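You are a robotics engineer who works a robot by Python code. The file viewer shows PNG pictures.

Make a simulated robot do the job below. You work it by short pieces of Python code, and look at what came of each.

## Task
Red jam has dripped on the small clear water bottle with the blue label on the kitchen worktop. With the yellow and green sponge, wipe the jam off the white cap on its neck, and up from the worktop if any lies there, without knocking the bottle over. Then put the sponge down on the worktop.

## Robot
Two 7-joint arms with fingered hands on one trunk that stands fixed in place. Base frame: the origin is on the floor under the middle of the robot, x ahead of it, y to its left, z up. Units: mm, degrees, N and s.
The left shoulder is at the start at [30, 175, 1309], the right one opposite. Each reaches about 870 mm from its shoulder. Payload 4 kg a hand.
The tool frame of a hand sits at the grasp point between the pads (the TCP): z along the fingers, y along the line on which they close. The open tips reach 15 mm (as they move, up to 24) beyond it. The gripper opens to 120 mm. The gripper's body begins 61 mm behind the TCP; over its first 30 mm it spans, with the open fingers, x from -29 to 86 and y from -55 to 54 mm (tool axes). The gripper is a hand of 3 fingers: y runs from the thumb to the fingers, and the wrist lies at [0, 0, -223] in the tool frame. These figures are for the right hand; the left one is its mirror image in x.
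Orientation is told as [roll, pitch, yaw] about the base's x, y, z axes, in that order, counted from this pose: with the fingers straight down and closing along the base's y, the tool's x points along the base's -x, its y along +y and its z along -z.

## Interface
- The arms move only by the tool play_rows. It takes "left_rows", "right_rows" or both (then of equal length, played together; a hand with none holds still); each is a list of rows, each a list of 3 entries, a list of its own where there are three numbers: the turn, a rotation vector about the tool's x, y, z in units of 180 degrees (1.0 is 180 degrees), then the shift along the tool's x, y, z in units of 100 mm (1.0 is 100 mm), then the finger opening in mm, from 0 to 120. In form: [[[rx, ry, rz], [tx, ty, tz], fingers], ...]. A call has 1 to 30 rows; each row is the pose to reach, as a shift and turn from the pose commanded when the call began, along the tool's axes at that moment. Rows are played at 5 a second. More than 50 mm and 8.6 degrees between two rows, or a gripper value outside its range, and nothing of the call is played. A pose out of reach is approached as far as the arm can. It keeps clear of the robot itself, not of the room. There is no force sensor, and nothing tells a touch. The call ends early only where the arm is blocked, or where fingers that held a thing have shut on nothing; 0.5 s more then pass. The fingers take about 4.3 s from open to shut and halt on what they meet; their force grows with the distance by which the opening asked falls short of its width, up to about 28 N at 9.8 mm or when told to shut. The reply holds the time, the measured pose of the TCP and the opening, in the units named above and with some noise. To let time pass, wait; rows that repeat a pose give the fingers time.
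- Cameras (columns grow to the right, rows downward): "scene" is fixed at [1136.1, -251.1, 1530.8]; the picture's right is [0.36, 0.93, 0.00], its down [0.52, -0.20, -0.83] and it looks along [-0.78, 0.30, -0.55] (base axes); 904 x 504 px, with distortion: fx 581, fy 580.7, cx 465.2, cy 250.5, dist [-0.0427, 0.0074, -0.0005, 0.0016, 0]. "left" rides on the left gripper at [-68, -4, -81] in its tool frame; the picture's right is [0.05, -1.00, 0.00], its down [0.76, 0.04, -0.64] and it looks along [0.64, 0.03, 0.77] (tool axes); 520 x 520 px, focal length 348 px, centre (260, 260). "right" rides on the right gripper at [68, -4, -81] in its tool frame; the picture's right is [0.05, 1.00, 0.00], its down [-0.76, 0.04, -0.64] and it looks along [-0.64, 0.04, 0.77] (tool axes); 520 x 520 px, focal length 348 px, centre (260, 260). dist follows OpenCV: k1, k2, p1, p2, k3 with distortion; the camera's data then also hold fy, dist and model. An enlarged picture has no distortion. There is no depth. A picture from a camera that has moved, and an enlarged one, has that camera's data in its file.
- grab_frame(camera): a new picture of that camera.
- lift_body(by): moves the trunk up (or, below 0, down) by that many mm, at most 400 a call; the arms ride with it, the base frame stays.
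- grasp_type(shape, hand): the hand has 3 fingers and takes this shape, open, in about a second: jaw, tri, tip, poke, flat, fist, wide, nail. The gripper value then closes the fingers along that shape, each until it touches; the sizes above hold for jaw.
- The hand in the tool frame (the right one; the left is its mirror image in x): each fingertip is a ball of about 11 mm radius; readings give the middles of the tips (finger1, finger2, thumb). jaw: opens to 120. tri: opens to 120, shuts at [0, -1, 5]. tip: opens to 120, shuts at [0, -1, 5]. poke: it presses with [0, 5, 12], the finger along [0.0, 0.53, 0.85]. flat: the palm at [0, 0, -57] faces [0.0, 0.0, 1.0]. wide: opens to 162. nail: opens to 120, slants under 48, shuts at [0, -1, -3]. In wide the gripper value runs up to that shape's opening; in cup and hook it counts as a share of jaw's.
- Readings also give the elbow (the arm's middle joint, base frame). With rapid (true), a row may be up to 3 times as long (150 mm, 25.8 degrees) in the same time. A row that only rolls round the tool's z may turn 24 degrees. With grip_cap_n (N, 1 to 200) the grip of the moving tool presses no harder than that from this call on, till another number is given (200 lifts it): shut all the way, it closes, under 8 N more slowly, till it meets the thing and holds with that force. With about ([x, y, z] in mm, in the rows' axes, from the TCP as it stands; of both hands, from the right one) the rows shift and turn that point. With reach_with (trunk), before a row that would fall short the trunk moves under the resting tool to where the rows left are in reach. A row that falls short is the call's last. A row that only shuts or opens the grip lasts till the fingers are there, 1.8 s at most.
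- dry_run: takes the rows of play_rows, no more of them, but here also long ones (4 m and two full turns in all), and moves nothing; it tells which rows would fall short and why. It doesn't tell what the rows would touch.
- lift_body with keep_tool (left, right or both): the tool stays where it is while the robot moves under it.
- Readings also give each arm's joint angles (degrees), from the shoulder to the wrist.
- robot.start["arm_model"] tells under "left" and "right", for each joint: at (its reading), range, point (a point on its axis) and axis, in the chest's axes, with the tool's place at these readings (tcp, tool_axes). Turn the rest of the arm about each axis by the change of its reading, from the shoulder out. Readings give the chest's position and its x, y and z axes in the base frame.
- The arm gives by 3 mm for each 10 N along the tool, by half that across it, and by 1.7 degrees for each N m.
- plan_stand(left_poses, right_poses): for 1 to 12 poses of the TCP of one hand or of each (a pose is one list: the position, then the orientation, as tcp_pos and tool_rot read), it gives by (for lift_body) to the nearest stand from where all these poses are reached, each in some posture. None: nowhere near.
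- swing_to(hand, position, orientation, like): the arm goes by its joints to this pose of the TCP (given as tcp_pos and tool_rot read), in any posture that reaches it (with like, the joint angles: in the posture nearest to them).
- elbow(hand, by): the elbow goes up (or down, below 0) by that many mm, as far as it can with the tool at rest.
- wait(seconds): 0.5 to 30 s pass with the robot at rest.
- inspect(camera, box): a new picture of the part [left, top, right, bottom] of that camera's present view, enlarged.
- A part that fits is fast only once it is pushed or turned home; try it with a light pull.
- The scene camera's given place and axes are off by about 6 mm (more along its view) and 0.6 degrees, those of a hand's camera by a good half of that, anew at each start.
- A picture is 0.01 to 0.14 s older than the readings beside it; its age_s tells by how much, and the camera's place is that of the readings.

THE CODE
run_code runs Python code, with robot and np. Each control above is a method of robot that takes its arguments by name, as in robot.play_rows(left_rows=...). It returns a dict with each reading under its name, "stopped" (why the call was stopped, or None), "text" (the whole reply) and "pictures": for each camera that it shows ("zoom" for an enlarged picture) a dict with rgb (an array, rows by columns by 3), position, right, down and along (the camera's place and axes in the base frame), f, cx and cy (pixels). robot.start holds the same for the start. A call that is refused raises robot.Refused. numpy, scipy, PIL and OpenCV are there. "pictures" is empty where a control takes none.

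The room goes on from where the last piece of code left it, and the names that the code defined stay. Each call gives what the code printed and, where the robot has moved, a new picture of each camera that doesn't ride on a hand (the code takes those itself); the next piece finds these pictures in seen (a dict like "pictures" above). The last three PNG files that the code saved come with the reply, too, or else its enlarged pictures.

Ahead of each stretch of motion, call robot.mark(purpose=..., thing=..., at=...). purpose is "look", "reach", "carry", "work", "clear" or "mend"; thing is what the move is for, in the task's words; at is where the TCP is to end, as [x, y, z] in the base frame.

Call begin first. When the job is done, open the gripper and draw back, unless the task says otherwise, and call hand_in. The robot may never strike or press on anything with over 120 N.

Request:
begin()

```text
The code runs in /workdir/runs/start0.
clock: 0.0
left_tcp_pos: [523.7, 256.0, 1328.4]
left_tool_rot: [0.0, 0.0, 0.1]
left_grip_width: 119.6
left_shape: jaw
left_fingertips: [[-14.9, 71.8, 5.4], [14.5, 70.7, 5.2], [-0.1, -72.0, 3.3]]
left_joint angles: [-1.7, 27.1, -1.5, 74.1, -19.7, 79.5, 94.1]
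left_elbow: [213.7, 266.2, 1575.3]
right_tcp_pos: [460.0, -236.4, 1293.5]
right_tool_rot: [0.0, 0.0, 0.0]
right_grip_width: 119.9
right_shape: jaw
right_fingertips: [[14.9, 70.6, 4.8], [-15.0, 70.1, 4.9], [0.3, -72.1, 2.6]]
right_joint angles: [10.0, 17.7, 14.6, 96.6, -26.1, 69.9, -76.1]
right_elbow: [162.1, -293.2, 1593.3]
trunk travel left (down, up): [-371.0, 169.0]
chest position: [-0.1, 0.1, 1309.6]
chest axes: [[1.0, 0.0, -0.0004], [0.0, 1.0, 0.0], [0.0004, 0.0, 1.0]]
at 0 s; pictures: scene
```

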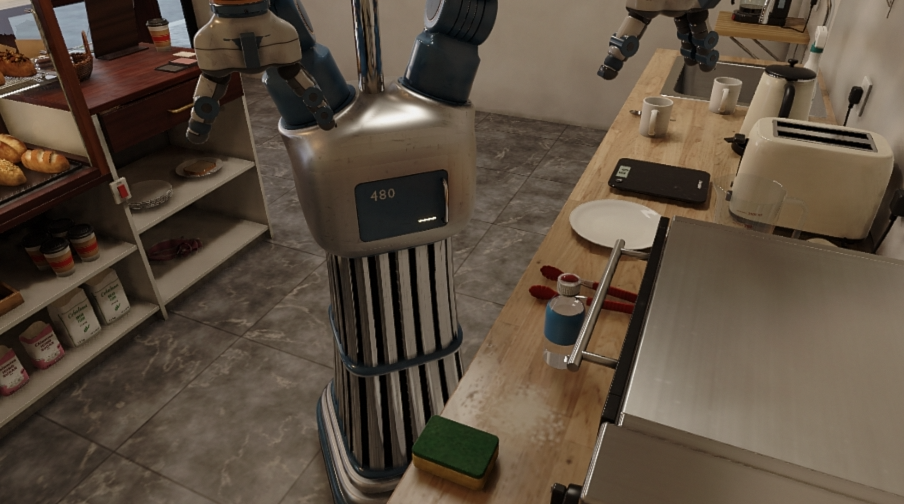

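```python
from PIL import Image
import json
print(robot.start.keys())
for k,v in robot.start.items():
    if k not in('pictures','text'): print(k,v)
def save(p,name,scale=1):
    im=Image.fromarray(np.asarray(p['rgb']).astype(np.uint8))
    if scale!=1: im=im.resize((int(im.width*scale),int(im.height*scale)),Image.LANCZOS)
    im.save(name)
def meta(p): return {k:v for k,v in p.items() if k!='rgb'}
r=robot.inspect(camera='scene',box=[480,230,680,430]); z1=r['pictures']['zoom']; print(meta(z1)); save(z1,'z1.png')
L0=robot.grab_frame(camera='left')['pictures']['left']; R0=robot.grab_frame(camera='right')['pictures']['right']
save(L0,'L0.png',2);save(R0,'R0.png',2)
print(meta(L0),meta(R0),meta(robot.start['pictures']['scene']))
```

```text
dict_keys(['stopped', 'text', 'clock', 'left_tcp_pos', 'left_tool_rot', 'left_grip_width', 'left_shape', 'left_fingertips', 'left_joint angles', 'left_elbow', 'right_tcp_pos', 'right_tool_rot', 'right_grip_width', 'right_shape', 'right_fingertips', 'right_joint angles', 'right_elbow', 'trunk travel left (down, up)', 'chest position', 'chest axes', 'pictures', 'arm_model'])
stopped None
clock 0.0
left_tcp_pos [523.7, 256.0, 1328.4]
left_tool_rot [0.0, 0.0, 0.1]
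left_grip_width 119.6
left_shape jaw
left_fingertips [[-14.9, 71.8, 5.4], [14.5, 70.7, 5.2], [-0.1, -72.0, 3.3]]
left_joint angles [-1.7, 27.1, -1.5, 74.1, -19.7, 79.5, 94.1]
left_elbow [213.7, 266.2, 1575.3]
right_tcp_pos [460.0, -236.4, 1293.5]
right_tool_rot [0.0, 0.0, 0.0]
right_grip_width 119.9
right_shape jaw
right_fingertips [[14.9, 70.6, 4.8], [-15.0, 70.1, 4.9], [0.3, -72.1, 2.6]]
right_joint angles [10.0, 17.7, 14.6, 96.6, -26.1, 69.9, -76.1]
right_elbow [162.1, -293.2, 1593.3]
trunk travel left (down, up) [-371.0, 169.0]
chest position [-0.1, 0.1, 1309.6]
chest axes [[1.0, 0.0, -0.0004], [0.0, 1.0, 0.0], [0.0004, 0.0, 1.0]]
arm_model {'left': {'at': [-1.68, 27.14, -1.49, 74.15, -19.72, 79.47, 94.13], 'range': [[-129.0, 129.0], [-84.0, 118.0], [-147.0, 147.0], [2.0, 147.0], [-164.0, 164.0], [-115.0, 115.0], [-172.0, 172.0]], 'point': [[29.5, 120.1, -150.1], [29.5, 175.0, 0.2], [75.0, 204.2, 84.1], [213.2, 266.7, 264.6], [316.6, 271.5, 280.0], [521.5, 256.7, 241.9], [521.5, 256.7, 171.9]], 'axis': [[-0.0004, 0.3429, 0.9394], [0.0294, 0.939, -0.3427], [-0.4557, -0.2926, -0.8407], [0.0063, 0.9433, -0.3317], [-0.9807, 0.0706, 0.1821], [0.0719, 0.9974, 0.0001], [-0.0005, -0.0001, 1.0]], 'slides': [False, False, False, False, False, False, False], 'tcp': [521.6, 256.7, 19.4], 'tool_axes': [[-1.0, -0.0001, -0.0005], [-0.0001, 1.0, 0.0001], [0.0005, 0.0001, -1.0]]}, 'right': {'at': [9.98, 17.67, 14.65, 96.57, -26.08, 69.87, -76.07], 'range': [[-129.0, 129.0], [-84.0, 118.0], [-147.0, 147.0], [2.0, 147.0], [-164.0, 164.0], [-115.0, 115.0], [-172.0, 172.0]], 'point': [[29.5, -120.2, -150.1], [29.5, -175.0, 0.2], [59.3, -212.6, 87.8], [163.1, -293.6, 283.3], [267.3, -284.0, 279.9], [457.7, -236.7, 208.1], [457.7, -236.7, 138.1]], 'axis': [[0.0004, 0.3429, -0.9394], [0.1731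, 0.9252, 0.3378], [0.2986, -0.3761, 0.8772], [-0.0698, 0.908, 0.4131], [0.9114, 0.2264, -0.3436], [-0.241, 0.9705, 0.0004], [0.0004, 0.0005, -1.0]], 'slides': [False, False, False, False, False, False, False], 'tcp': [457.8, -236.6, -14.5], 'tool_axes': [[-1.0, -0.0003, -0.0004], [-0.0003, 1.0, 0.0005], [0.0004, 0.0005, -1.0]]}}
{'position': array([1136.1, -251.1, 1530.8]), 'right': array([0.357 , 0.9341, 0.    ]), 'down': array([ 0.5166, -0.1974, -0.8331]), 'along': array([-0.7782,  0.2974, -0.5531]), 'f': 1458.1, 'cx': 161.7, 'cy': 51.5, 'age_s': 0.06}
{'position': array([ 591.1,  252.6, 1408.1]), 'right': array([-5.550e-02, -9.984e-01, -2.000e-04]), 'down': array([-0.7644,  0.0424,  0.6434]), 'along': array([-0.6423,  0.0359, -0.7656]), 'f': 347.9, 'cx': 260.0, 'cy': 260.0, 'age_s': 0.035} {'position': array([ 390.9, -240.1, 1375.4]), 'right': array([-5.400e-02,  9.985e-01,  9.000e-04]), 'down': array([0.7641, 0.0407, 0.6438]), 'along': array([ 0.6428,  0.0354, -0.7652]), 'f': 347.9, 'cx': 260.0, 'cy': 260.0, 'age_s': 0.024} {'position': array([1136.1, -251.1, 1530.8]), 'right': array([0.357 , 0.9341, 0.    ]), 'down': array([ 0.5166, -0.1974, -0.8331]), 'along': array([-0.7782,  0.2974, -0.5531]), 'f': 581.0, 'cx': 465.2, 'cy': 250.5, 'fy': 580.7, 'dist': array([-0.0427,  0.0074, -0.0005,  0.0016,  0.    ]), 'model': 'radial', 'age_s': 0.06}
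at 0 s; pictures: z1.png, L0.png, R0.png
```

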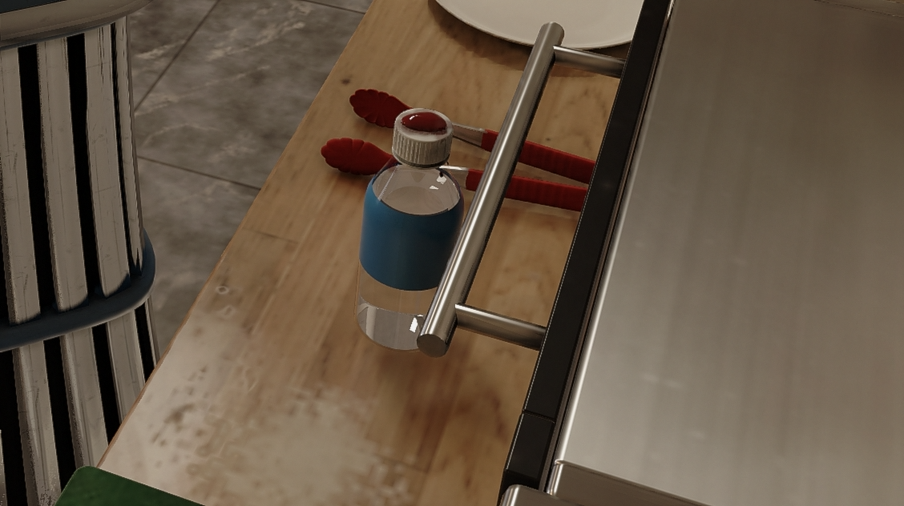

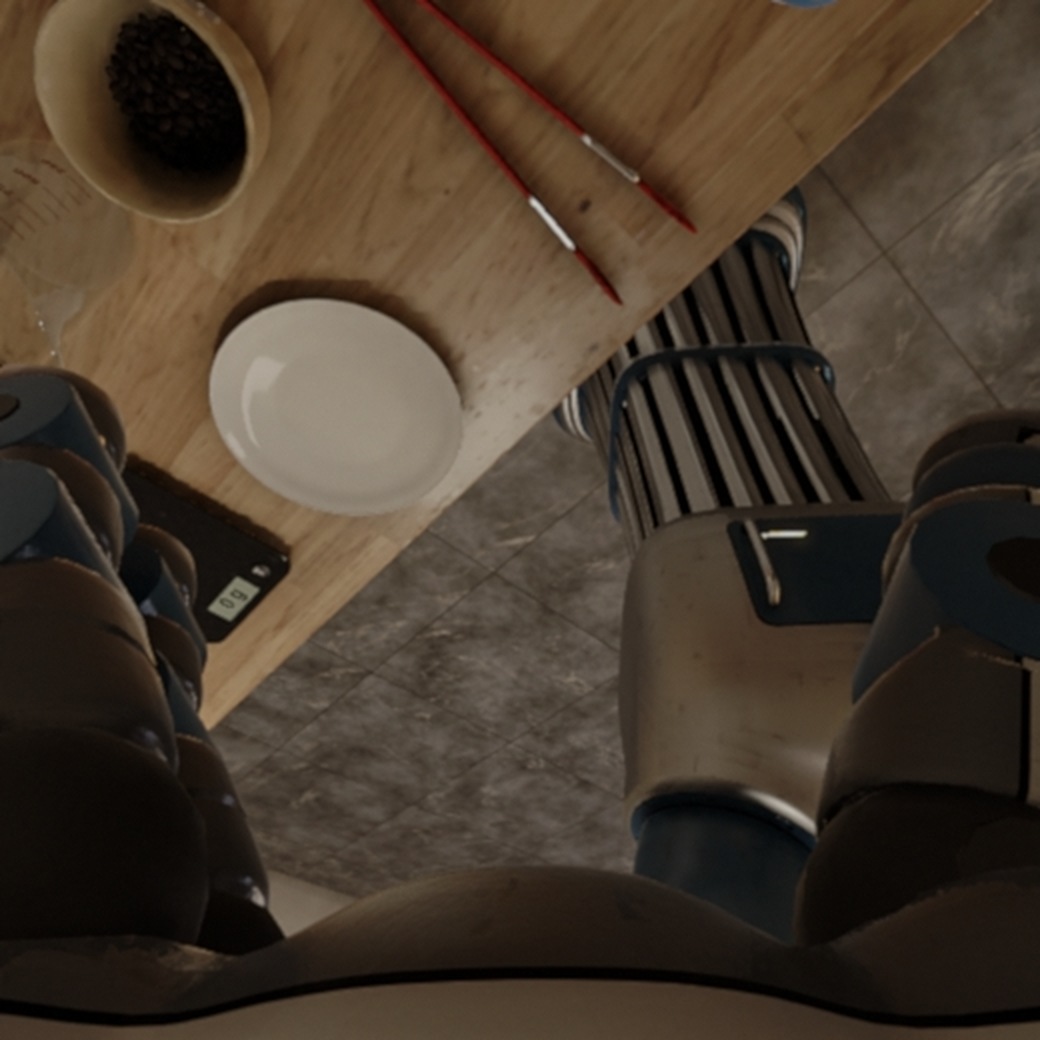

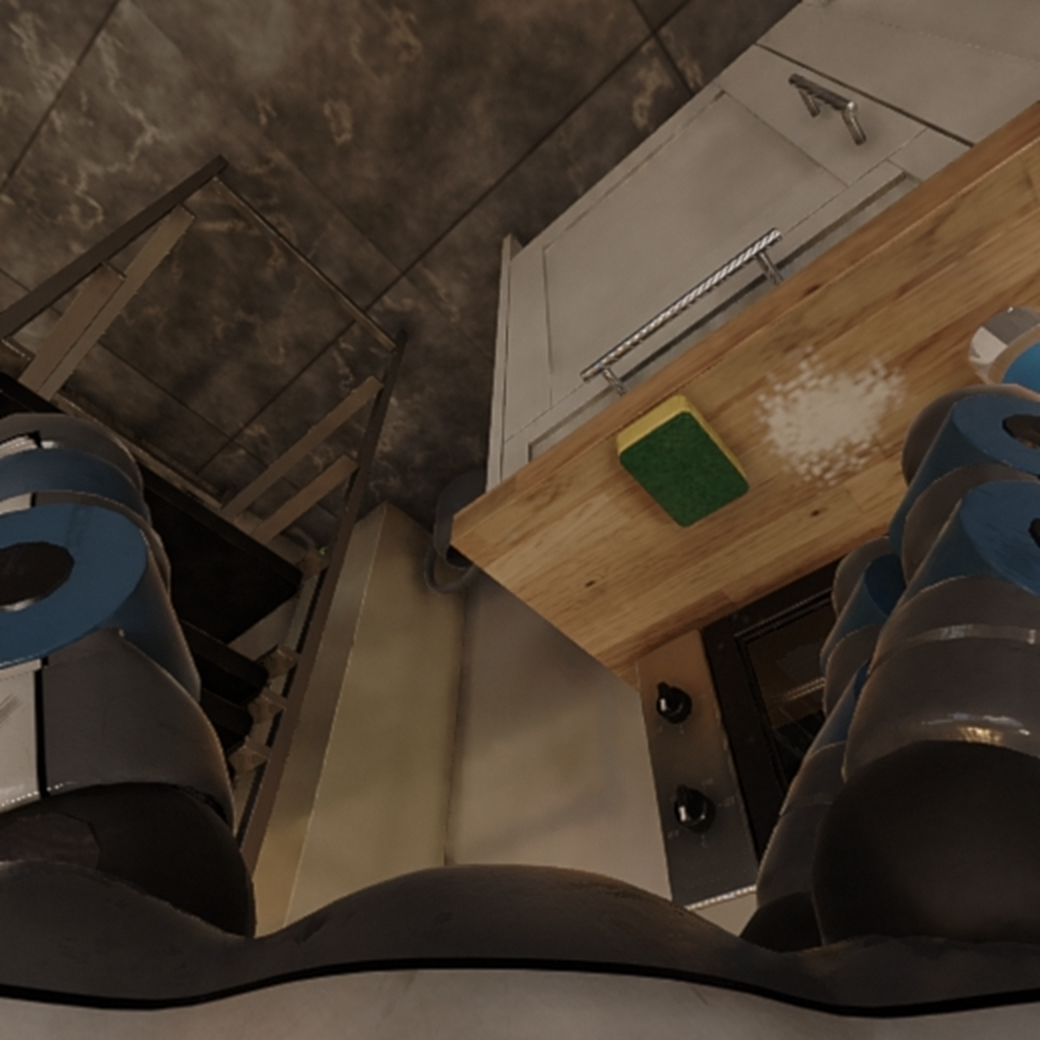

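```python
import cv2
S0=robot.start['pictures']['scene']
def zoom(cam,box,name=None):
    z=robot.inspect(camera=cam,box=box)['pictures']['zoom']
    if name: save(z,name)
    return z
z2=zoom('scene',[515,260,625,380],'z2.png')
z3=zoom('scene',[395,395,535,500],'z3.png')
z4=zoom('right',[290,170,410,290],'z4.png')
for z in(z2,z3,z4): print(meta(z),z['rgb'].shape)
```

```text
{'position': array([1136.1, -251.1, 1530.8]), 'right': array([0.357 , 0.9341, 0.    ]), 'down': array([ 0.5166, -0.1974, -0.8331]), 'along': array([-0.7782,  0.2974, -0.5531]), 'f': 2437.1, 'cx': 11.0, 'cy': -39.8, 'age_s': 0.06} (506, 904, 3)
{'position': array([1136.1, -251.1, 1530.8]), 'right': array([0.357 , 0.9341, 0.    ]), 'down': array([ 0.5166, -0.1974, -0.8331]), 'along': array([-0.7782,  0.2974, -0.5531]), 'f': 2750.9, 'cx': 453.7, 'cy': -686.7, 'age_s': 0.06} (506, 904, 3)
{'position': array([ 390.9, -240.1, 1375.4]), 'right': array([-5.400e-02,  9.985e-01,  9.000e-04]), 'down': array([0.7641, 0.0407, 0.6438]), 'along': array([ 0.6428,  0.0354, -0.7652]), 'f': 1507.4, 'cx': -130.0, 'cy': 390.0, 'age_s': 0.024} (520, 520, 3)
at 0 s; pictures: z2.png, z3.png, z4.png
```

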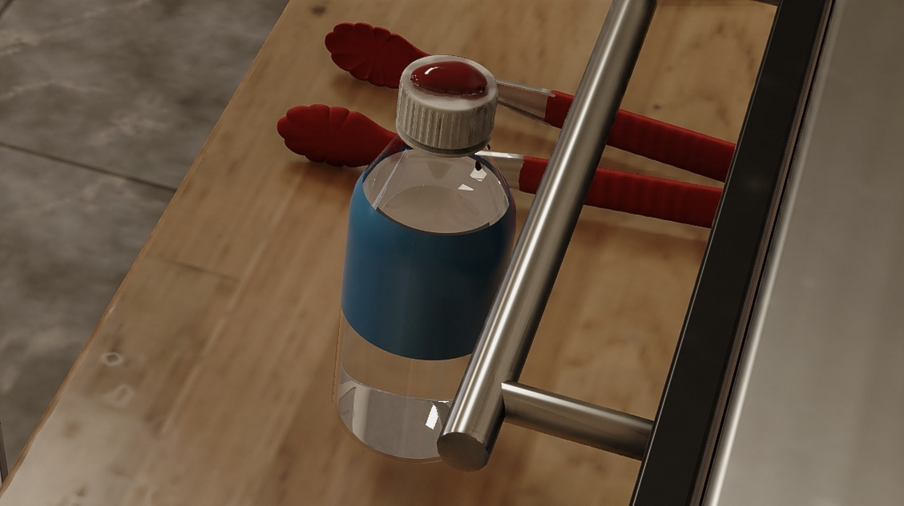

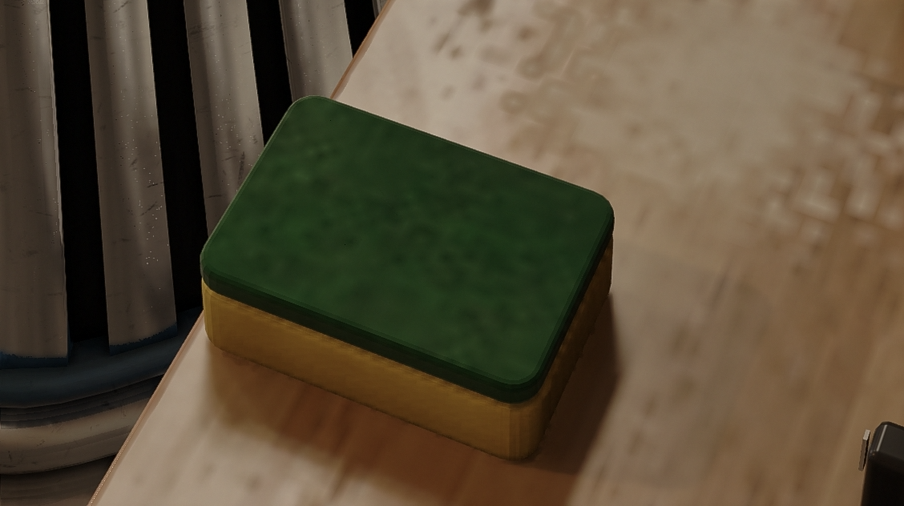

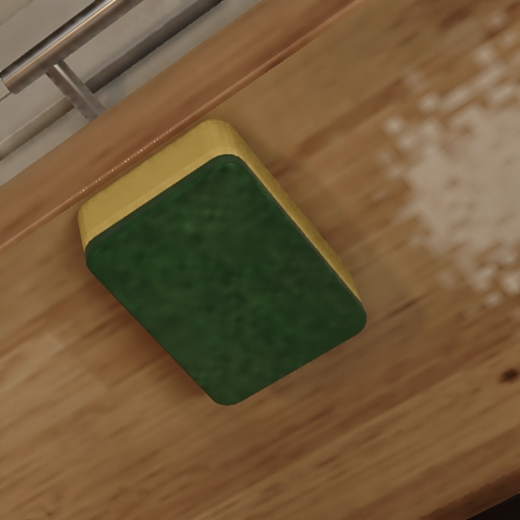

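```python
def ray(p,u,v):
    if 'dist' in p:
        K=np.array([[p['f'],0,p['cx']],[0,p['fy'],p['cy']],[0,0,1]])
        x,y=cv2.undistortPoints(np.array([[[u,v]]],float),K,np.array(p['dist']))[0,0]
    else: x=(u-p['cx'])/p['f']; y=(v-p['cy'])/p['f']
    d=np.array(p['along'])+x*np.array(p['right'])+y*np.array(p['down'])
    return np.array(p['position'],float),d/np.linalg.norm(d)
def tri(*rs):
    A=np.zeros((3,3));b=np.zeros(3)
    for o,d in rs:
        M=np.eye(3)-np.outer(d,d);A+=M;b+=M@o
    X=np.linalg.solve(A,b)
    return X.round(1),[round(float(np.linalg.norm(np.cross(X-o,d))),1) for o,d in rs]
def onz(p,u,v,z):
    o,d=ray(p,u,v); return (o+d*(z-o[2])/d[2]).round(1)
def proj(p,X):
    X=np.atleast_2d(X)-p['position']; z=X@p['along']; x=X@p['right']/z; y=X@p['down']/z
    if 'dist' in p:
        k1,k2,p1,p2,k3=p['dist']; r2=x*x+y*y; s=1+k1*r2+k2*r2*r2
        x,y=x*s+2*p1*x*y+p2*(r2+2*x*x), y*s+p1*(r2+2*y*y)+2*p2*x*y
    return np.c_[p['cx']+p['f']*x,p['cy']+p.get('fy',p['f'])*y]
for n,a,b in [('A',(303,91),(229,148)),('B',(621,200),(373,322)),('C',(529,396),(223,412)),('D',(195,266),(79,255))]:
    print(n,tri(ray(z3,*a),ray(z4,*b)))
print('knot',tri(ray(z1,346,81),ray(L0,585/2,205/2)))
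print('tong tip',tri(ray(z1,350,100),ray(L0,622/2,303/2)),tri(ray(z1,321,152),ray(L0,696/2,232/2)))
z5=zoom('right',[400,100,520,220],'z5.png')
z6=zoom('left',[340,0,460,120],'z6.png')
save(S0,'S0.png',2)
```

```text
A (array([ 646.2, -106.9,  938.3]), [1.0, 1.0])
B (array([712.8, -41.4, 942. ]), [1.4, 1.4])
C (array([758.4, -86.3, 942.2]), [0.9, 0.9])
D (array([ 691.2, -150.9,  939.4]), [1.0, 1.0])
knot (array([435. , 190.1, 950.8]), [38.0, 38.0])
tong tip (array([378. , 187.6, 912.8]), [2.3, 2.3]) (array([427.1, 139.3, 914.1]), [1.6, 1.6])
at 0 s; pictures: z5.png, z6.png, S0.png
```

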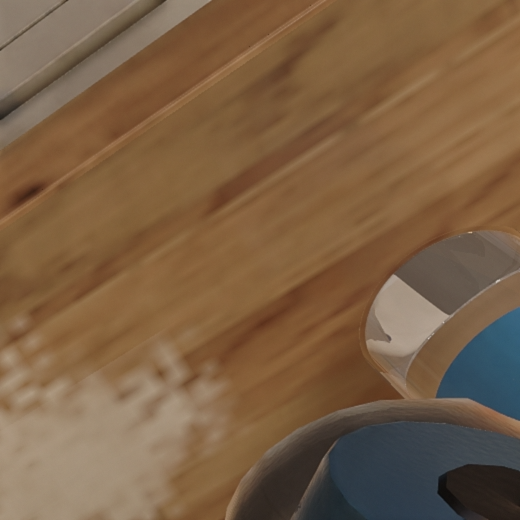

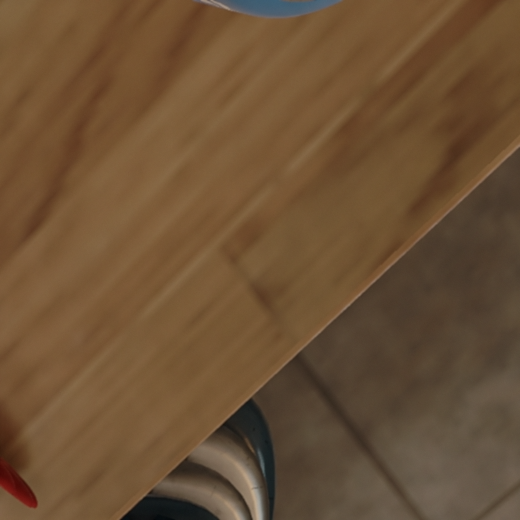

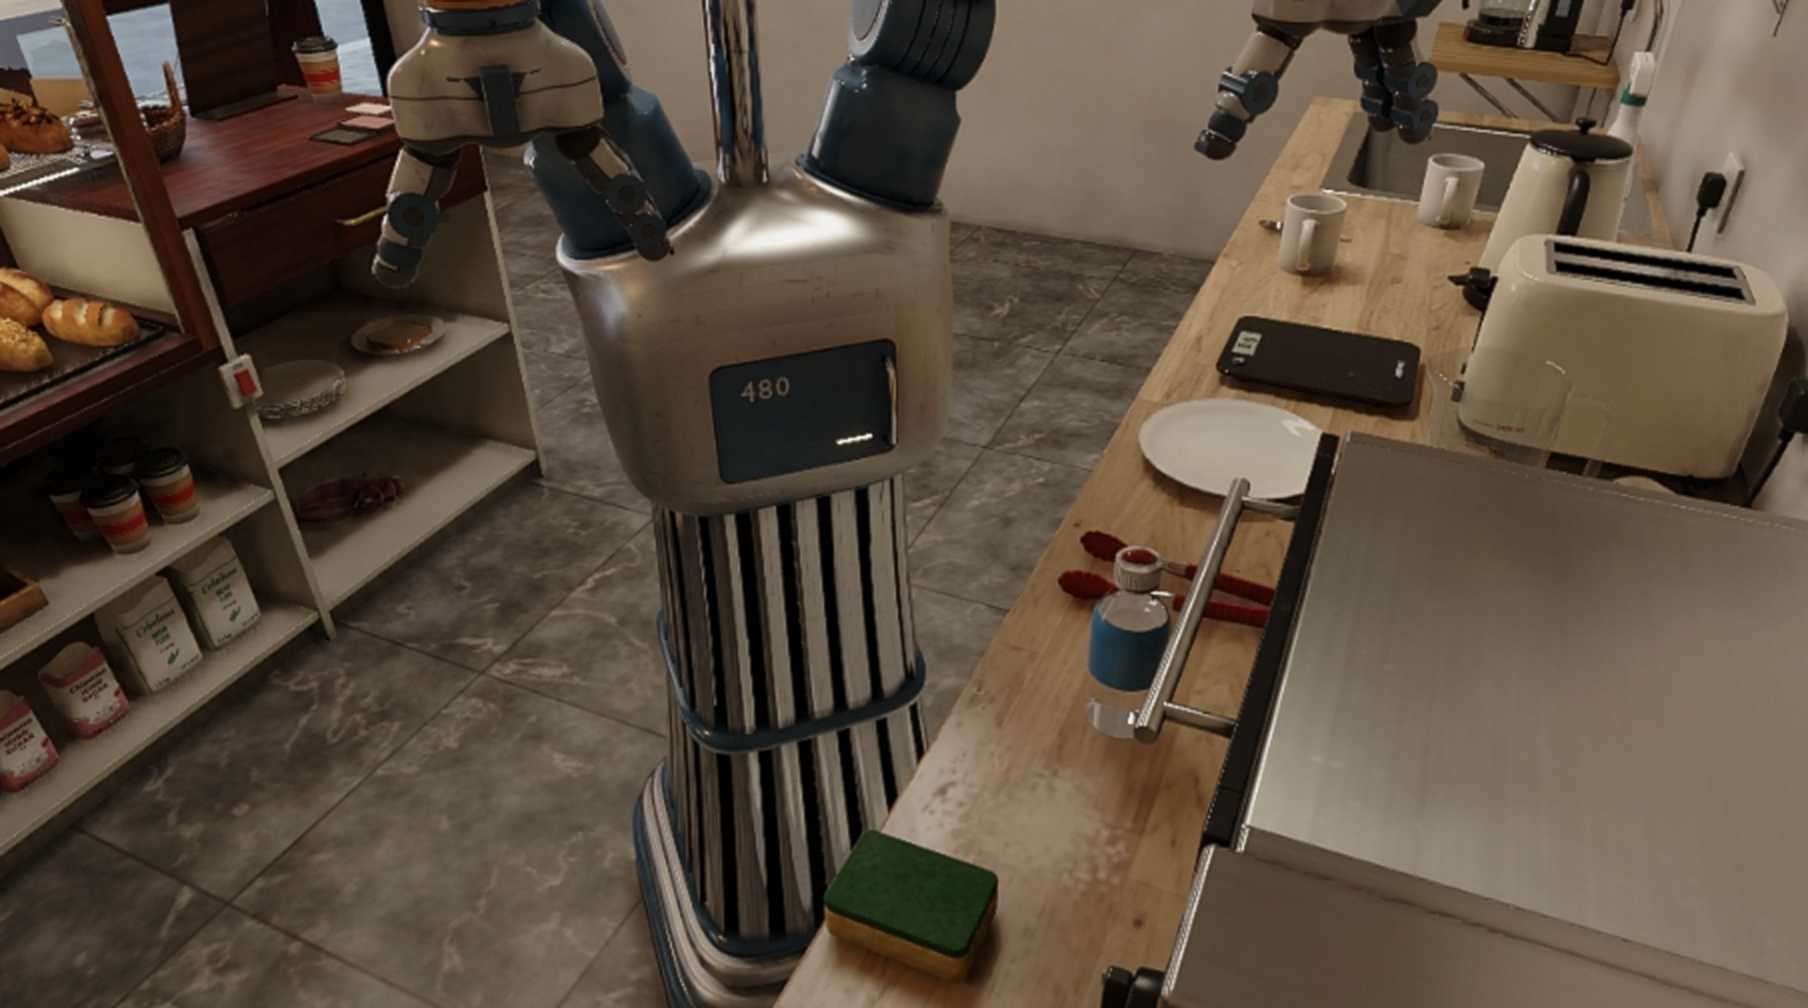

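```python
print('knot',tri(ray(z2,318,10),ray(L0,585/2,205/2)))
print('joint line',tri(ray(z2,238,279),ray(z6,228,254)),tri(ray(z2,148,258),ray(z6,283,330)))
for Z in (900,905,910):
    print(Z,'edge scene',onz(z2,288,0,Z),onz(z2,0,490,Z),onz(z3,90,505,Z))
    print('   edge left',onz(z6,520,147,Z),onz(z6,122,519,Z),onz(L0,215/2,728/2,Z))
    print('   edge right',onz(z4,0,247,Z),onz(z4,355,0,Z),onz(z5,0,222,Z),onz(z5,325,0,Z), onz(R0,452/2,541/2,Z), onz(R0,638/2,690/2,Z))
    print('   bottle base near',onz(z2,410,463,Z), 'left', onz(z2,334,400,Z), 'right cam', onz(z5,365,330,Z),onz(z5,470,231,Z),onz(z5,400,265,Z))
z7=zoom('right',[290,260,470,470],'z7.png')
z8=zoom('scene',[530,200,750,504],'z8.png')
z9=zoom('scene',[545,262,595,302],'z9.png')
```

```text
knot (array([434.7, 189.9, 950.4]), [38.1, 38.1])
joint line (array([493.3,  88.9, 902.8]), [0.3, 0.3]) (array([468.5,  64.5, 898.9]), [2.8, 2.8])
900 edge scene [324.4 194.5 900. ] [562.6 -36.1 900. ] [ 720.9 -190.1  900. ]
   edge left [515.    9.8 900. ] [416.9 108.  900. ] [-159.3  683.6  900. ]
   edge right [ 716.4 -172.4  900. ] [609.2 -63.4 900. ] [579.  -31.2 900. ] [506.5  44.  900. ] [ 818.7 -279.   900. ] [1032.6  -72.2  900. ]
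   bottle base near [602.6 105.3 900. ] left [564.3  94.7 900. ] right cam [610.  105.8 900. ] [573.7 123.7 900. ] [586.4 106.4 900. ]
905 edge scene [330.9 191.  905. ] [567.2 -37.8 905. ] [ 724.2 -190.6  905. ]
   edge left [515.7  12.2 905. ] [418.6 109.5 905. ] [-151.9  679.4  905. ]
   edge right [ 713.  -173.1  905. ] [606.9 -65.3 905. ] [577.  -33.4 905. ] [505.3  41.  905. ] [ 814.2 -278.5  905. ] [1025.8  -73.9  905. ]
   bottle base near [606.8 102.5 905. ] left [568.8  91.9 905. ] right cam [607.7 102.2 905. ] [571.8 119.8 905. ] [584.3 102.8 905. ]
910 edge scene [337.3 187.5 910. ] [571.7 -39.5 910. ] [ 727.5 -191.1  910. ]
   edge left [516.5  14.6 910. ] [420.3 110.9 910. ] [-144.5  675.1  910. ]
   edge right [ 709.5 -173.8  910. ] [604.6 -67.2 910. ] [575.  -35.6 910. ] [504.1  38.  910. ] [ 809.7 -278.1  910. ] [1019.1  -75.7  910. ]
   bottle base near [611.   99.6 910. ] left [573.4  89.2 910. ] right cam [605.4  98.5 910. ] [569.8 116.  910. ] [582.3  99.1 910. ]
at 0 s; pictures: z7.png, z8.png, z9.png
```

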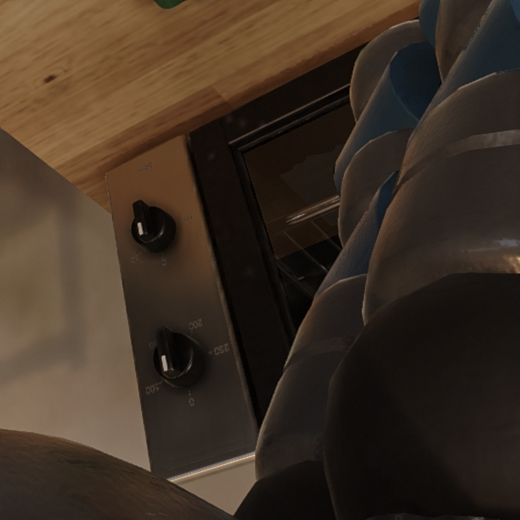

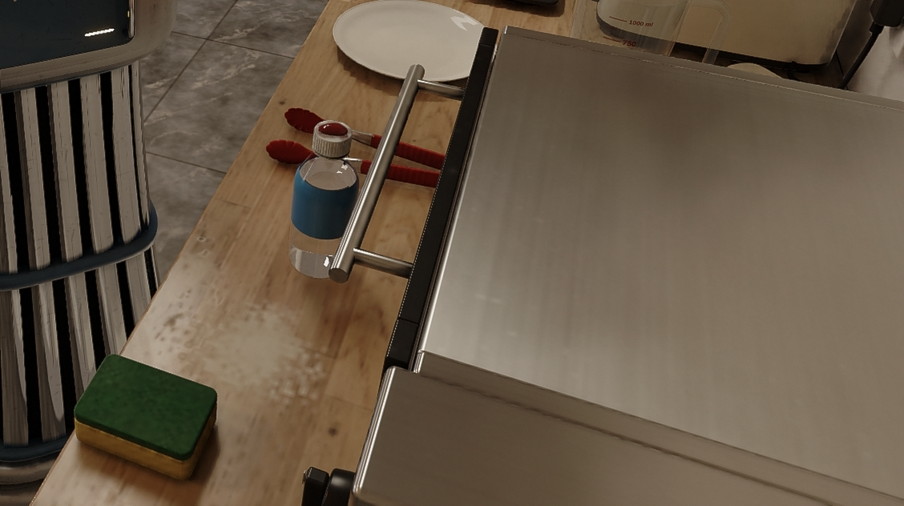

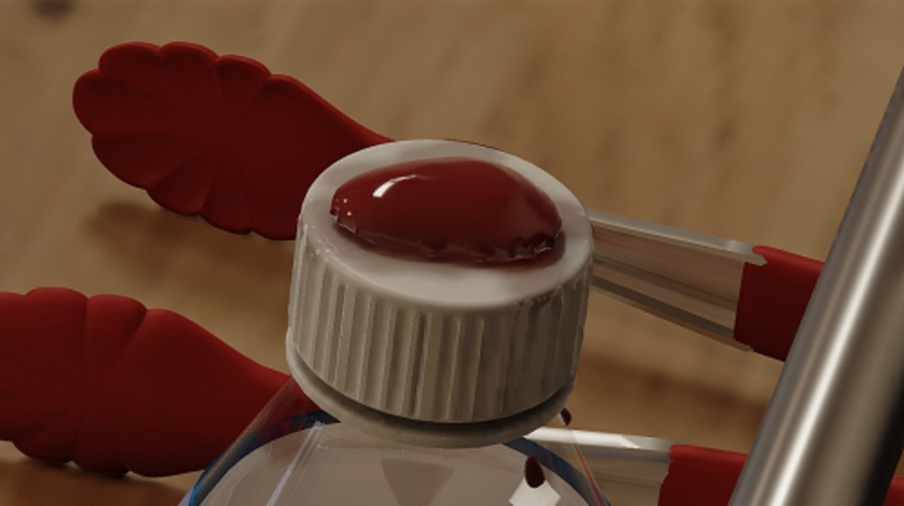

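```python
U=np.array([1,1,0])/2**.5; W=np.array([-1,1,0])/2**.5
def uw(X): X=np.array(X,float); return np.array([X@U,X@W,X[2]]).round(1)
k=tri(ray(z8,315,488),ray(z7,170,357)); print('knob',k,uw(k[0]))
k=tri(ray(z8,352,497),ray(z7,152,485)); print('corner',k,uw(k[0]))
k=tri(ray(z8,333,431),ray(z4,510,376)); print('knot2',k,uw(k[0]))
for Z in (1150,1170,1190,1210):
    print(Z,'door top',uw(onz(z8,483,28,Z)),uw(onz(z8,386,362,Z)),'panel',uw(onz(z8,388,368,Z)),uw(onz(z8,352,497,Z)),'handle',uw(onz(z8,417,68,Z-25)),uw(onz(z8,339,274,Z-25)))
for Z in (905,910):
    print('sponge bottom',onz(z3,520,462,Z),onz(z3,520,385,941),onz(z4,212,120,Z),onz(z4,227,154,939))
from scipy.optimize import least_squares
def circ(c,r,z,n=360):
    t=np.linspace(0,2*np.pi,n); return np.c_[c[0]+r*np.cos(t),c[1]+r*np.sin(t),np.full(n,z)]
def fitc(P):
    P=np.array(P)[:,:2]; s=least_squares(lambda q:np.linalg.norm(P-q[:2],axis=1)-q[2],[*P.mean(0),20]); return s.x.round(1),np.abs(s.fun).max().round(1)
for Z in (1040,1050,1060,1070):
    print(Z,'cap',fitc([onz(z9,*q,Z) for q in [(301,215),(330,168),(420,139),(500,150),(570,190),(594,245),(560,291),(470,309),(380,291),(320,252)]]))
for Z in (905,910,915):
    print(Z,'base',fitc([onz(z2,*q,Z) for q in [(335,405),(345,432),(370,452),(410,463),(440,461)]]),fitc([onz(z5,*q,Z) for q in [(364,330),(375,295),(400,265),(435,241),(470,231),(510,232)]]))
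for Z in (950,960,970):
    print(Z,'label low',fitc([onz(z2,*q,Z) for q in [(342,308),(350,328),(380,350),(425,360),(470,354)]]),fitc([onz(z5,*q,Z) for q in [(438,397),(447,368),(470,338),(495,318),(519,307)]]))
for Z in (1010,1020,1030):
    print(Z,'label top',fitc([onz(z2,*q,Z) for q in [(363,185),(375,210),(405,228),(450,235),(490,225),(510,200),(385,158)]]))
```

```text
knob (array([ 901.9,  -81.7, 1106.7]), [0.6, 0.6]) [ 580.  -695.5 1106.7]
corner (array([ 944.2,  -94. , 1166.1]), [1.5, 1.5]) [ 601.2 -734.1 1166.1]
knot2 (array([757.4,  33.3, 913.9]), [1.2, 1.2]) [ 559.1 -512.   913.9]
1150 door top [ 591.6 -281.2 1150. ] [ 597.6 -642.1 1150. ] panel [ 599.3 -645.4 1150. ] [ 600.9 -721.7 1150. ] handle [ 551.3 -320.8 1125. ] [ 555.3 -566.3 1125. ]
1170 door top [ 593.4 -317.9 1170. ] [ 599.1 -659.9 1170. ] panel [ 600.7 -663.1 1170. ] [ 602.2 -735.3 1170. ] handle [ 555.  -353.3 1145. ] [ 558.8 -586.8 1145. ]
1190 door top [ 595.2 -354.7 1190. ] [ 600.5 -677.7 1190. ] panel [ 602.1 -680.7 1190. ] [ 603.5 -748.9 1190. ] handle [ 558.7 -385.9 1165. ] [ 562.2 -607.2 1165. ]
1210 door top [ 597.  -391.4 1210. ] [ 602.  -695.5 1210. ] panel [ 603.5 -698.3 1210. ] [ 604.9 -762.5 1210. ] handle [ 562.4 -418.4 1185. ] [ 565.7 -627.6 1185. ]
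sponge bottom [751.4 -86.1 905. ] [754.2 -87.8 941. ] [ 654.7 -104.   905. ] [ 648.2 -106.3  939. ]
sponge bottom [754.5 -87.5 910. ] [754.2 -87.8 941. ] [ 651.9 -105.5  910. ] [ 648.2 -106.3  939. ]
1040 cap (array([568.6, 124.8,  16.1]), np.float64(0.4))
1050 cap (array([580.2, 117.2,  15.8]), np.float64(0.3))
1060 cap (array([591.7, 109.5,  15.5]), np.float64(0.4))
1070 cap (array([603.3, 101.8,  15.1]), np.float64(0.4))
905 base (array([583.4, 114.4,  26.3]), np.float64(0.1)) (array([597.2, 126.1,  26.5]), np.float64(0.4))
910 base (array([587.9, 111.4,  26. ]), np.float64(0.1)) (array([594.9, 122.1,  26.2]), np.float64(0.3))
915 base (array([592.3, 108.6,  25.9]), np.float64(0.1)) (array([592.7, 118.1,  25.8]), np.float64(0.4))
950 label low (array([578.3, 117.4,  28. ]), np.float64(0.4)) (array([597.6, 125.2,  24.3]), np.float64(0.3))
960 label low (array([587.9, 111.1,  27.5]), np.float64(0.4)) (array([592.6, 116.4,  23.5]), np.float64(0.3))
970 label low (array([597.5, 104.7,  27. ]), np.float64(0.4)) (array([587.8, 107.8,  22.9]), np.float64(0.2))
1010 label top (array([586.2, 113.1,  24. ]), np.float64(0.8))
1020 label top (array([596.7, 106.1,  23.5]), np.float64(0.8))
1030 label top (array([607.3,  99.1,  23. ]), np.float64(0.8))
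at 0 s; pictures: none, as the robot has not moved
```

```python
from scipy.spatial.transform import Rotation as Rot, Slerp
RZ0=np.diag([-1.,1,-1])
def Rm(rpy): return Rot.from_euler('xyz',rpy,degrees=True).as_matrix()@RZ0
def rpy(R): return Rot.from_matrix(R@RZ0).as_euler('xyz',degrees=True)
for q in [(696,232),(420,0),(622,303),(367,0)]:
    X=onz(L0,q[0]/2,q[1]/2,922); print('tongs',X,uw(X))
for q in [(462,420),(330,298),(210,385),(360,515)]:
    X=onz(L0,q[0]/2,q[1]/2,928); print('plate',X,uw(X))
for q in [(270,110),(180,222),(35,60)]:
    X=onz(L0,q[0]/2,q[1]/2,980); print('bowl',X,uw(X))
for t in (10,15,20,25,30):
    r=robot.plan_stand(left_poses=[[591,114,960,0,-88,30],[500,60,970,0,-88,30]],right_poses=[[700,-98,933,0,-t,45],[700,-98,1000,0,-t,45],[591,114,1080,0,-t,45],[560,145,1100,0,-t,45]])
    print(t,r['text'])
```

```text
tongs [431.  142.3 922. ] [ 405.4 -204.1  922. ]
tongs [566.5 310.2 922. ] [ 619.9 -181.2  922. ]
tongs [383.8 190.4 922. ] [ 406.  -136.8  922. ]
tongs [568.2 339.9 922. ] [ 642.1 -161.4  922. ]
plate [295.8 315.8 928. ] [432.5  14.1 928. ]
plate [401.6 398.5 928. ] [565.8  -2.2 928. ]
plate [338.1 507.4 928. ] [597.9 119.7 928. ]
plate [202.1 417.9 928. ] [438.4 152.6 928. ]
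bowl [526.8 390.8 980. ] [648.8 -96.2 980. ]
bowl [472.8 460.5 980. ] [659.9  -8.7 980. ]
bowl [555.8 505.6 980. ] [750.5 -35.5 980. ]
10 by: None
15 by: None
20 by: None
25 by: -100.0
30 by: -100.0
at 0 s; pictures: scene
```

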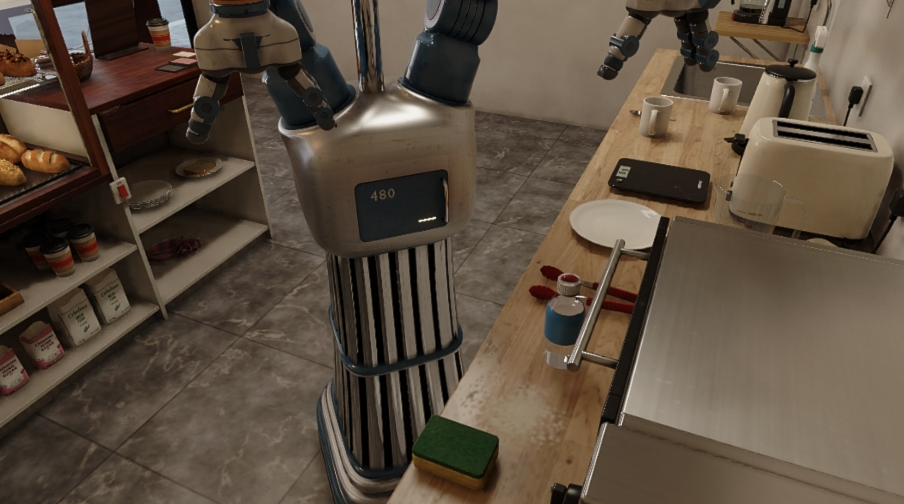

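```python
AM=robot.start['arm_model']
def fk(side,q,cz=1309.6,pts=False):
    m=AM[side]; R=np.eye(3); t=np.zeros(3); P=[]
    for i in range(7):
        a=np.array(m['axis'][i]); p=np.array(m['point'][i])
        P.append(R@p+t+[0,0,cz])
        Ri=Rot.from_rotvec(a/np.linalg.norm(a)*np.radians(q[i]-m['at'][i])).as_matrix()
        t=t+R@(p-Ri@p); R=R@Ri
    X=R@np.array(m['tcp'])+t+[0,0,cz]; T=R@np.array(m['tool_axes']).T
    return (X,T,np.array(P)) if pts else (X,T)
def ik(side,X,R,q0,cz=1309.6,w=0.02):
    lo,hi=np.array(AM[side]['range']).T
    def f(q):
        x,T=fk(side,q,cz); return np.r_[x-X,200*Rot.from_matrix(T@R.T).as_rotvec(),w*(q-q0)]
    s=least_squares(f,np.clip(q0,lo+.1,hi-.1),bounds=(lo,hi)); return s.x,np.linalg.norm(s.fun[:6])
qL=np.array(robot.start['left_joint angles']);qR=np.array(robot.start['right_joint angles'])
np.set_printoptions(suppress=True,precision=1,linewidth=160)
for cz in (1309.6,1210,1160):
  for t in (15,20,25,30):
    for X in ([700,-98,933],[700,-98,1000],[591,114,1080]):
        q,e=ik('right',np.array(X,float),Rm([0,-t,45]),qR,cz); print(cz,t,X,q,round(e,1),fk('right',q,cz,True)[2][3])
  for yaw in (15,30,45):
    q,e=ik('left',np.array([591,114,960.]),Rm([0,-88,yaw]),qL,cz); print('L',cz,yaw,q,round(e,1),fk('left',q,cz,True)[2][3])
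for t in (15,20,22,25):
    print(t,[robot.plan_stand(right_poses=[P])['text'] for P in ([700,-98,933,0,-t,45],[695,-103,933,0,-t,45],[591,114,1080,0,-t,45],[591,114,1080,0,-t,30])])
```

```text
1309.6 15 [700, -98, 933] [   3.9   98.8   17.5   13.2  -29.5   57.5 -131.7] 5.1 [ 353.2 -156.8 1226.4]
1309.6 15 [700, -98, 1000] [   4.3   86.    18.6   28.9  -32.3   57.5 -125.8] 0.1 [ 363.8 -184.1 1294.9]
1309.6 15 [591, 114, 1080] [-14.7  69.7  17.   65.6 -41.   46.  -87.8] 0.0 [ 340.2 -116.5 1419.7]
1309.6 20 [700, -98, 933] [   8.    93.    20.7   26.7  -31.5   48.6 -130.5] 0.1 [ 358.7 -188.8 1250.4]
1309.6 20 [700, -98, 1000] [   8.3   81.3   21.5   40.7  -34.2   48.2 -124.3] 0.0 [ 361.9 -214.2 1314.2]
1309.6 20 [591, 114, 1080] [-13.4  67.   16.6  72.2 -43.4  37.7 -85. ] 0.0 [ 338.3 -129.8 1430.8]
1309.6 25 [700, -98, 933] [  12.3   89.    24.1   37.8  -34.1   39.9 -129.7] 0.0 [ 358.3 -219.2 1265.1]
1309.6 25 [700, -98, 1000] [  12.1   78.7   24.4   48.2  -35.5   40.9 -124.2] 0.0 [ 358.1 -238.  1321.9]
1309.6 25 [591, 114, 1080] [-12.6  64.8  15.2  77.8 -45.8  29.2 -81.9] 0.0 [ 335.6 -139.3 1440.4]
1309.6 30 [700, -98, 933] [  16.4   87.3   27.7   44.5  -36.    33.3 -130.6] 0.0 [ 354.6 -242.9 1267.9]
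1309.6 30 [700, -98, 1000] [  15.9   77.4   27.5   53.9  -36.8   34.5 -125. ] 0.0 [ 353.2 -259.4 1323. ]
1309.6 30 [591, 114, 1080] [-13.2  62.9  12.   82.8 -47.2  20.  -79.2] 0.0 [ 331.7 -142.6 1450. ]
L 1309.6 15 [-16.8  95.8 -17.9  90.7  32.7 -89.1  89.2] 0.0 [ 346.4   72.9 1275.2]
L 1309.6 30 [-25.1  99.9 -20.4  81.6  57.5 -82.1  85.1] 0.0 [ 326.3   26.  1267.7]
L 1309.6 45 [-20.1 102.2 -10.7  67.4  66.6 -88.5  70.5] 0.0 [ 330.2   42.2 1246.5]
1210 15 [700, -98, 933] [   4.1   81.3   19.1   33.4  -32.8   58.4 -124. ] 0.1 [ 363.6 -192.  1222. ]
1210 15 [700, -98, 1000] [   2.5   74.3   19.7   36.2  -32.2   63.  -122.5] 0.1 [ 359.3 -197.  1263.3]
1210 15 [591, 114, 1080] [-16.8  61.8  19.9  63.2 -37.2  56.6 -90.1] 0.0 [ 322.  -123.5 1364.7]
1210 20 [700, -98, 933] [   7.9   77.1   21.8   43.8  -34.1   49.7 -122.8] 0.0 [ 360.1 -219.5 1238.4]
1210 20 [700, -98, 1000] [   6.3   70.2   22.5   46.2  -33.    54.5 -121.4] 0.0 [ 353.5 -223.6 1279.1]
1210 20 [591, 114, 1080] [-14.8  58.8  20.5  70.3 -39.1  48.4 -87.8] 0.0 [ 318.1 -140.2 1376.1]
1210 25 [700, -98, 933] [  11.5   74.7   24.6   51.   -35.2   42.4 -122.8] 0.0 [ 355.5 -242.5 1245.7]
1210 25 [700, -98, 1000] [  10.    67.7   25.3   53.5  -33.6   47.1 -121.3] 0.0 [ 347.5 -246.1 1286.9]
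1210 25 [591, 114, 1080] [-13.2  56.2  20.5  76.5 -41.1  40.2 -85.5] 0.0 [ 314.  -154.2 1385.3]
1210 30 [700, -98, 933] [  15.3   73.4   27.7   56.6  -36.3   36.  -123.4] 0.0 [ 350.3 -263.5 1247. ]
1210 30 [700, -98, 1000] [  13.8   66.1   28.3   59.3  -34.3   40.5 -121.8] 0.0 [ 341.6 -266.7 1289.4]
1210 30 [591, 114, 1080] [-12.   54.   19.8  82.1 -43.3  32.  -82.9] 0.0 [ 309.6 -165.  1393.2]
L 1210 15 [-29.1  82.3 -25.  106.9  37.8 -83.9  95. ] 0.0 [ 328.9   39.  1273. ]
L 1210 30 [-38.9  87.7 -29.6  98.2  63.8 -73.2  89.8] 0.0 [ 300.4  -15.2 1260.6]
L 1210 45 [-70.6 118.  -78.3  97.4  22.1  13.8 172. ] 63.4 [ 159.1 -127.2 1147.3]
1160 15 [700, -98, 933] [   3.    75.8   19.6   36.1  -32.5   61.6 -122.7] 0.1 [ 360.6 -196.9 1204.2]
1160 15 [700, -98, 1000] [   0.7   71.1   19.9   34.   -31.1   68.4 -122.7] 0.1 [ 355.4 -193.4 1234.5]
1160 15 [591, 114, 1080] [-18.4  59.2  20.9  59.1 -35.3  63.  -91.8] 0.0 [ 312.9 -122.  1330.2]
1160 20 [700, -98, 933] [   6.8   71.8   22.3   46.   -33.3   53.1 -121.6] 0.0 [ 355.4 -223.3 1219.7]
1160 20 [700, -98, 1000] [   4.6   66.4   22.8   44.9  -31.6   59.4 -121.3] 0.0 [ 347.9 -221.3 1252.6]
1160 20 [591, 114, 1080] [-16.1  55.8  21.9  66.8 -36.7  54.7 -89.6] 0.0 [ 308.1 -140.8 1342.5]
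1160 25 [700, -98, 933] [  10.4   69.3   25.1   53.2  -34.1   45.8 -121.5] 0.0 [ 349.7 -245.8 1227.3]
1160 25 [700, -98, 1000] [   8.4   63.5   25.7   52.7  -31.9   51.8 -121. ] 0.0 [ 340.8 -244.4 1262. ]
1160 25 [591, 114, 1080] [-14.1  53.   22.5  73.5 -38.4  46.5 -87.6] 0.0 [ 303.1 -156.8 1352.1]
1160 30 [700, -98, 933] [  14.2   67.8   28.2   58.9  -34.9   39.2 -122. ] 0.0 [ 344.  -266.5 1229.4]
1160 30 [700, -98, 1000] [  12.2   61.7   28.7   59.   -32.2   44.9 -121.4] 0.0 [ 334.1 -265.1 1265.9]
1160 30 [591, 114, 1080] [-12.4  50.6  22.6  79.4 -40.3  38.4 -85.4] 0.0 [ 298.1 -170.2 1359.9]
L 1160 15 [-33.3  74.9 -27.2 113.   37.8 -81.1  94.7] 0.0 [ 314.1   37.2 1270.2]
L 1160 30 [-44.2  81.5 -33.4 104.2  64.6 -69.2  89.5] 0.0 [ 282.4  -23.7 1253.3]
L 1160 45 [-72.8 118.  -82.1  99.1  20.9  16.1 172. ] 46.9 [ 149.8 -131.8 1101.2]
15 ['by: None', 'by: None', 'by: 0.0', 'by: 0.0']
20 ['by: None', 'by: None', 'by: 0.0', 'by: 0.0']
22 ['by: None', 'by: -100.0', 'by: 0.0', 'by: 0.0']
25 ['by: -100.0', 'by: -100.0', 'by: 0.0', 'by: 0.0']
at 0 s; pictures: scene
```

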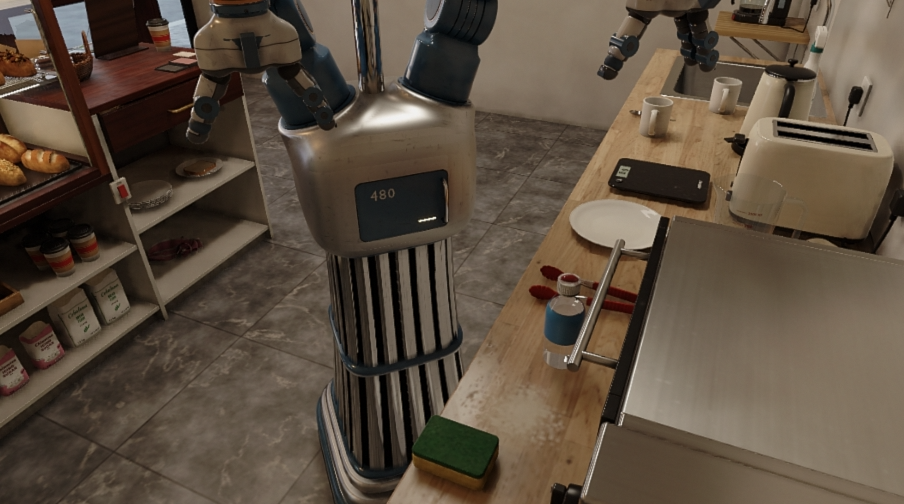

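```python
from scipy.interpolate import CubicSpline, PchipInterpolator
last=robot.start
CMD={s:[np.array(last[s+'_tcp_pos'],float),Rm(last[s+'_tool_rot']),120.] for s in('left','right')}
def rows_from(side,poses,base=None):
    P0,R0_,_=base or CMD[side]
    return [[(Rot.from_matrix(R0_.T@R).as_rotvec()/np.pi).tolist(),(R0_.T@(np.array(P)-P0)/100).tolist(),float(g)] for P,R,g in poses]
def path(side,wps,R1=None,g1=None,n=10,ease=True,rspan=(0,1),base=None):
    P0,R0_,g0=base or CMD[side]
    R1=R0_ if R1 is None else R1; g1=g0 if g1 is None else g1
    pts=np.array([P0]+[np.array(w,float) for w in wps]); d=np.r_[0,np.cumsum(np.linalg.norm(np.diff(pts,axis=0),axis=1)+1e-6)]; d/=d[-1]
    cs=CubicSpline(d,pts,bc_type='natural'); sl=Slerp([0,1],Rot.from_matrix([R0_,R1]))
    out=[]
    for i in range(1,n+1):
        t=i/n; s=(0.35*t+0.65*(3*t*t-2*t**3)) if ease else t
        sr=np.clip((s-rspan[0])/(rspan[1]-rspan[0]),0,1)
        out.append((cs(s),sl(sr).as_matrix(),g0+(g1-g0)*s))
    return out
def steps(side,poses):
    L=[CMD[side]]+list(poses)
    return round(max(np.linalg.norm(a[0]-b[0]) for a,b in zip(L,L[1:])),1),round(max(np.degrees(Rot.from_matrix(a[1].T@b[1]).magnitude()) for a,b in zip(L,L[1:])),1)
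def show(r):
    print('stopped',r['stopped'],'clock',r.get('clock'),'chest',r.get('chest position'))
    for s in('left','right'):
        print(s,r[s+'_tcp_pos'],r[s+'_tool_rot'],r[s+'_grip_width'],'err',np.round(np.array(r[s+'_tcp_pos'])-CMD[s][0],1),'q',r[s+'_joint angles'],'elb',r[s+'_elbow'])
def play(left=None,right=None,**kw):
    global last
    a={}
    if left: a['left_rows']=rows_from('left',left)
    if right: a['right_rows']=rows_from('right',right)
    r=robot.play_rows(**a,**kw); last=r
    for s,p in(('left',left),('right',right)):
        if p: CMD[s]=[np.array(p[-1][0]),p[-1][1],p[-1][2]]
    show(r)
    if r['stopped']: print(r['text'])
    return r
def xy(u,w,z): return U*u+W*w+np.array([0,0,z])
for t in (15,20,25):
    pr=path('right',[[660,-135,1030]],Rm([0,-t,45]),90,n=14); pr+=path('right',[[700,-98,933]],n=5,base=pr[-1])
    print(t,robot.dry_run(right_rows=rows_from('right',pr))['text'])
for yaw in (10,20,30):
    RL=Rm([0,-87,yaw]); B=np.array([591,114,955.])
    pl=path('left',[[490,130,1130],B-RL[:,2]*90+[0,0,10]],RL,100,n=20); pl+=path('left',[B],n=5,base=pl[-1])
    r=robot.dry_run(left_rows=rows_from('left',pl)); print(yaw,r['text'],r.keys())
```

```text
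15 right hand would fall short: row 19 (row 19: the arm is stretched; short by 8.0 mm and 0.0 degrees; the last pose is in reach with the trunk moved by -50.0 mm; with reach_with the robot looks for a place from which the rows are in reach)
right fingertips at the last pose, as now bent (base frame): [[639.0, -58.0, 925.0], [660.0, -37.0, 933.0], [750.0, -148.0, 931.0]]
20 every row is in reach
right fingertips at the last pose, as now bent (base frame): [[640.0, -57.0, 924.0], [660.0, -37.0, 934.0], [750.0, -148.0, 931.0]]
25 every row is in reach
right fingertips at the last pose, as now bent (base frame): [[641.0, -57.0, 923.0], [660.0, -37.0, 936.0], [750.0, -148.0, 931.0]]
10 every row is in reach
left fingertips at the last pose, as now bent (base frame): [[583.0, 186.0, 969.0], [581.0, 185.0, 939.0], [605.0, 44.0, 955.0]] dict_keys(['stopped', 'text', 'every row is in reach', 'left fingertips at the last pose, as now bent (base frame)', 'pictures'])
20 every row is in reach
left fingertips at the last pose, as now bent (base frame): [[571.0, 183.0, 969.0], [569.0, 183.0, 939.0], [617.0, 48.0, 955.0]] dict_keys(['stopped', 'text', 'every row is in reach', 'left fingertips at the last pose, as now bent (base frame)', 'pictures'])
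30 every row is in reach
left fingertips at the last pose, as now bent (base frame): [[559.0, 179.0, 969.0], [558.0, 178.0, 939.0], [628.0, 54.0, 955.0]] dict_keys(['stopped', 'text', 'every row is in reach', 'left fingertips at the last pose, as now bent (base frame)', 'pictures'])
at 0 s; pictures: scene
```

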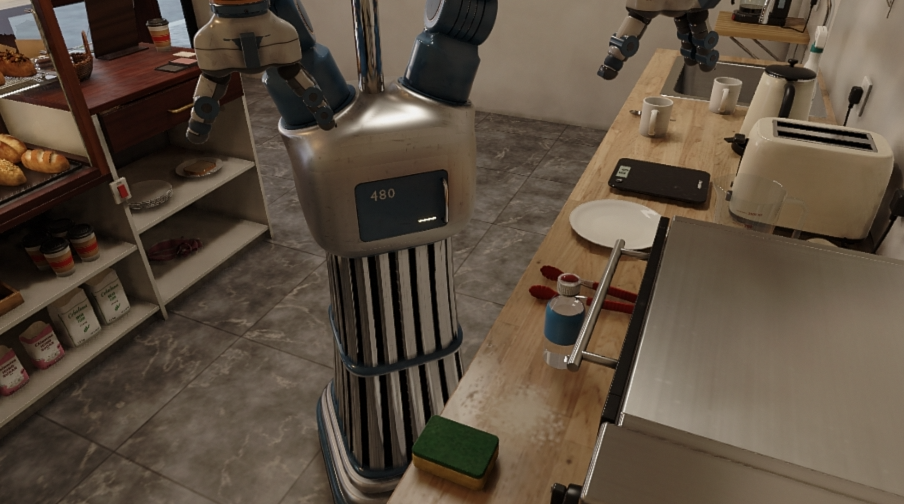

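```python
RR=Rm([0,-20,45]); RL=Rm([0,-87,25])
pr=path('right',[[600,-170,1140],[672,-126,1010]],RR,92,n=15)
pl=path('left',[[490,140,1170],[485,72,1050]],Rm([0,-76,22]),100,n=15)
print(steps('right',pr),steps('left',pl))
d=robot.dry_run(left_rows=rows_from('left',pl),right_rows=rows_from('right',pr)); print(d['text'])
if 'every row' in d['text']:
    robot.mark(purpose='reach',thing='yellow and green sponge (right hand) and water bottle (left hand)',at=[672,-126,1010])
    play(pl,pr)
    L1=robot.grab_frame(camera='left')['pictures']['left']; R1=robot.grab_frame(camera='right')['pictures']['right']
    save(L1,'L1.png',2);save(R1,'R1.png',2)
```

```text
(np.float64(32.7), np.float64(4.3)) (np.float64(29.7), np.float64(6.9))
every row is in reach
left fingertips at the last pose, as now bent (base frame): [[465.0, 142.0, 1063.0], [458.0, 139.0, 1034.0], [513.0, 7.0, 1049.0]]
right fingertips at the last pose, as now bent (base frame): [[612.0, -85.0, 1001.0], [632.0, -65.0, 1011.0], [722.0, -176.0, 1008.0]]
stopped None clock 5.8 chest [0.5, 0.0, 1309.5]
left [484.7, 73.9, 1051.2] [0.0, -76.2, 22.0] 99.7 err [-0.3  1.9  1.2] q [-65.8, 91.0, -37.1, 121.9, 64.9, -54.2, 112.2] elb [187.4, -111.2, 1379.2]
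right [669.1, -126.0, 1009.4] [-0.1, -19.7, 45.2] 91.9 err [-2.9  0.  -0.6] q [14.2, 72.1, 23.1, 58.6, -39.3, 42.0, -119.4] elb [348.6, -264.3, 1354.4]
at 6 s; pictures: scene, L1.png, R1.png
```

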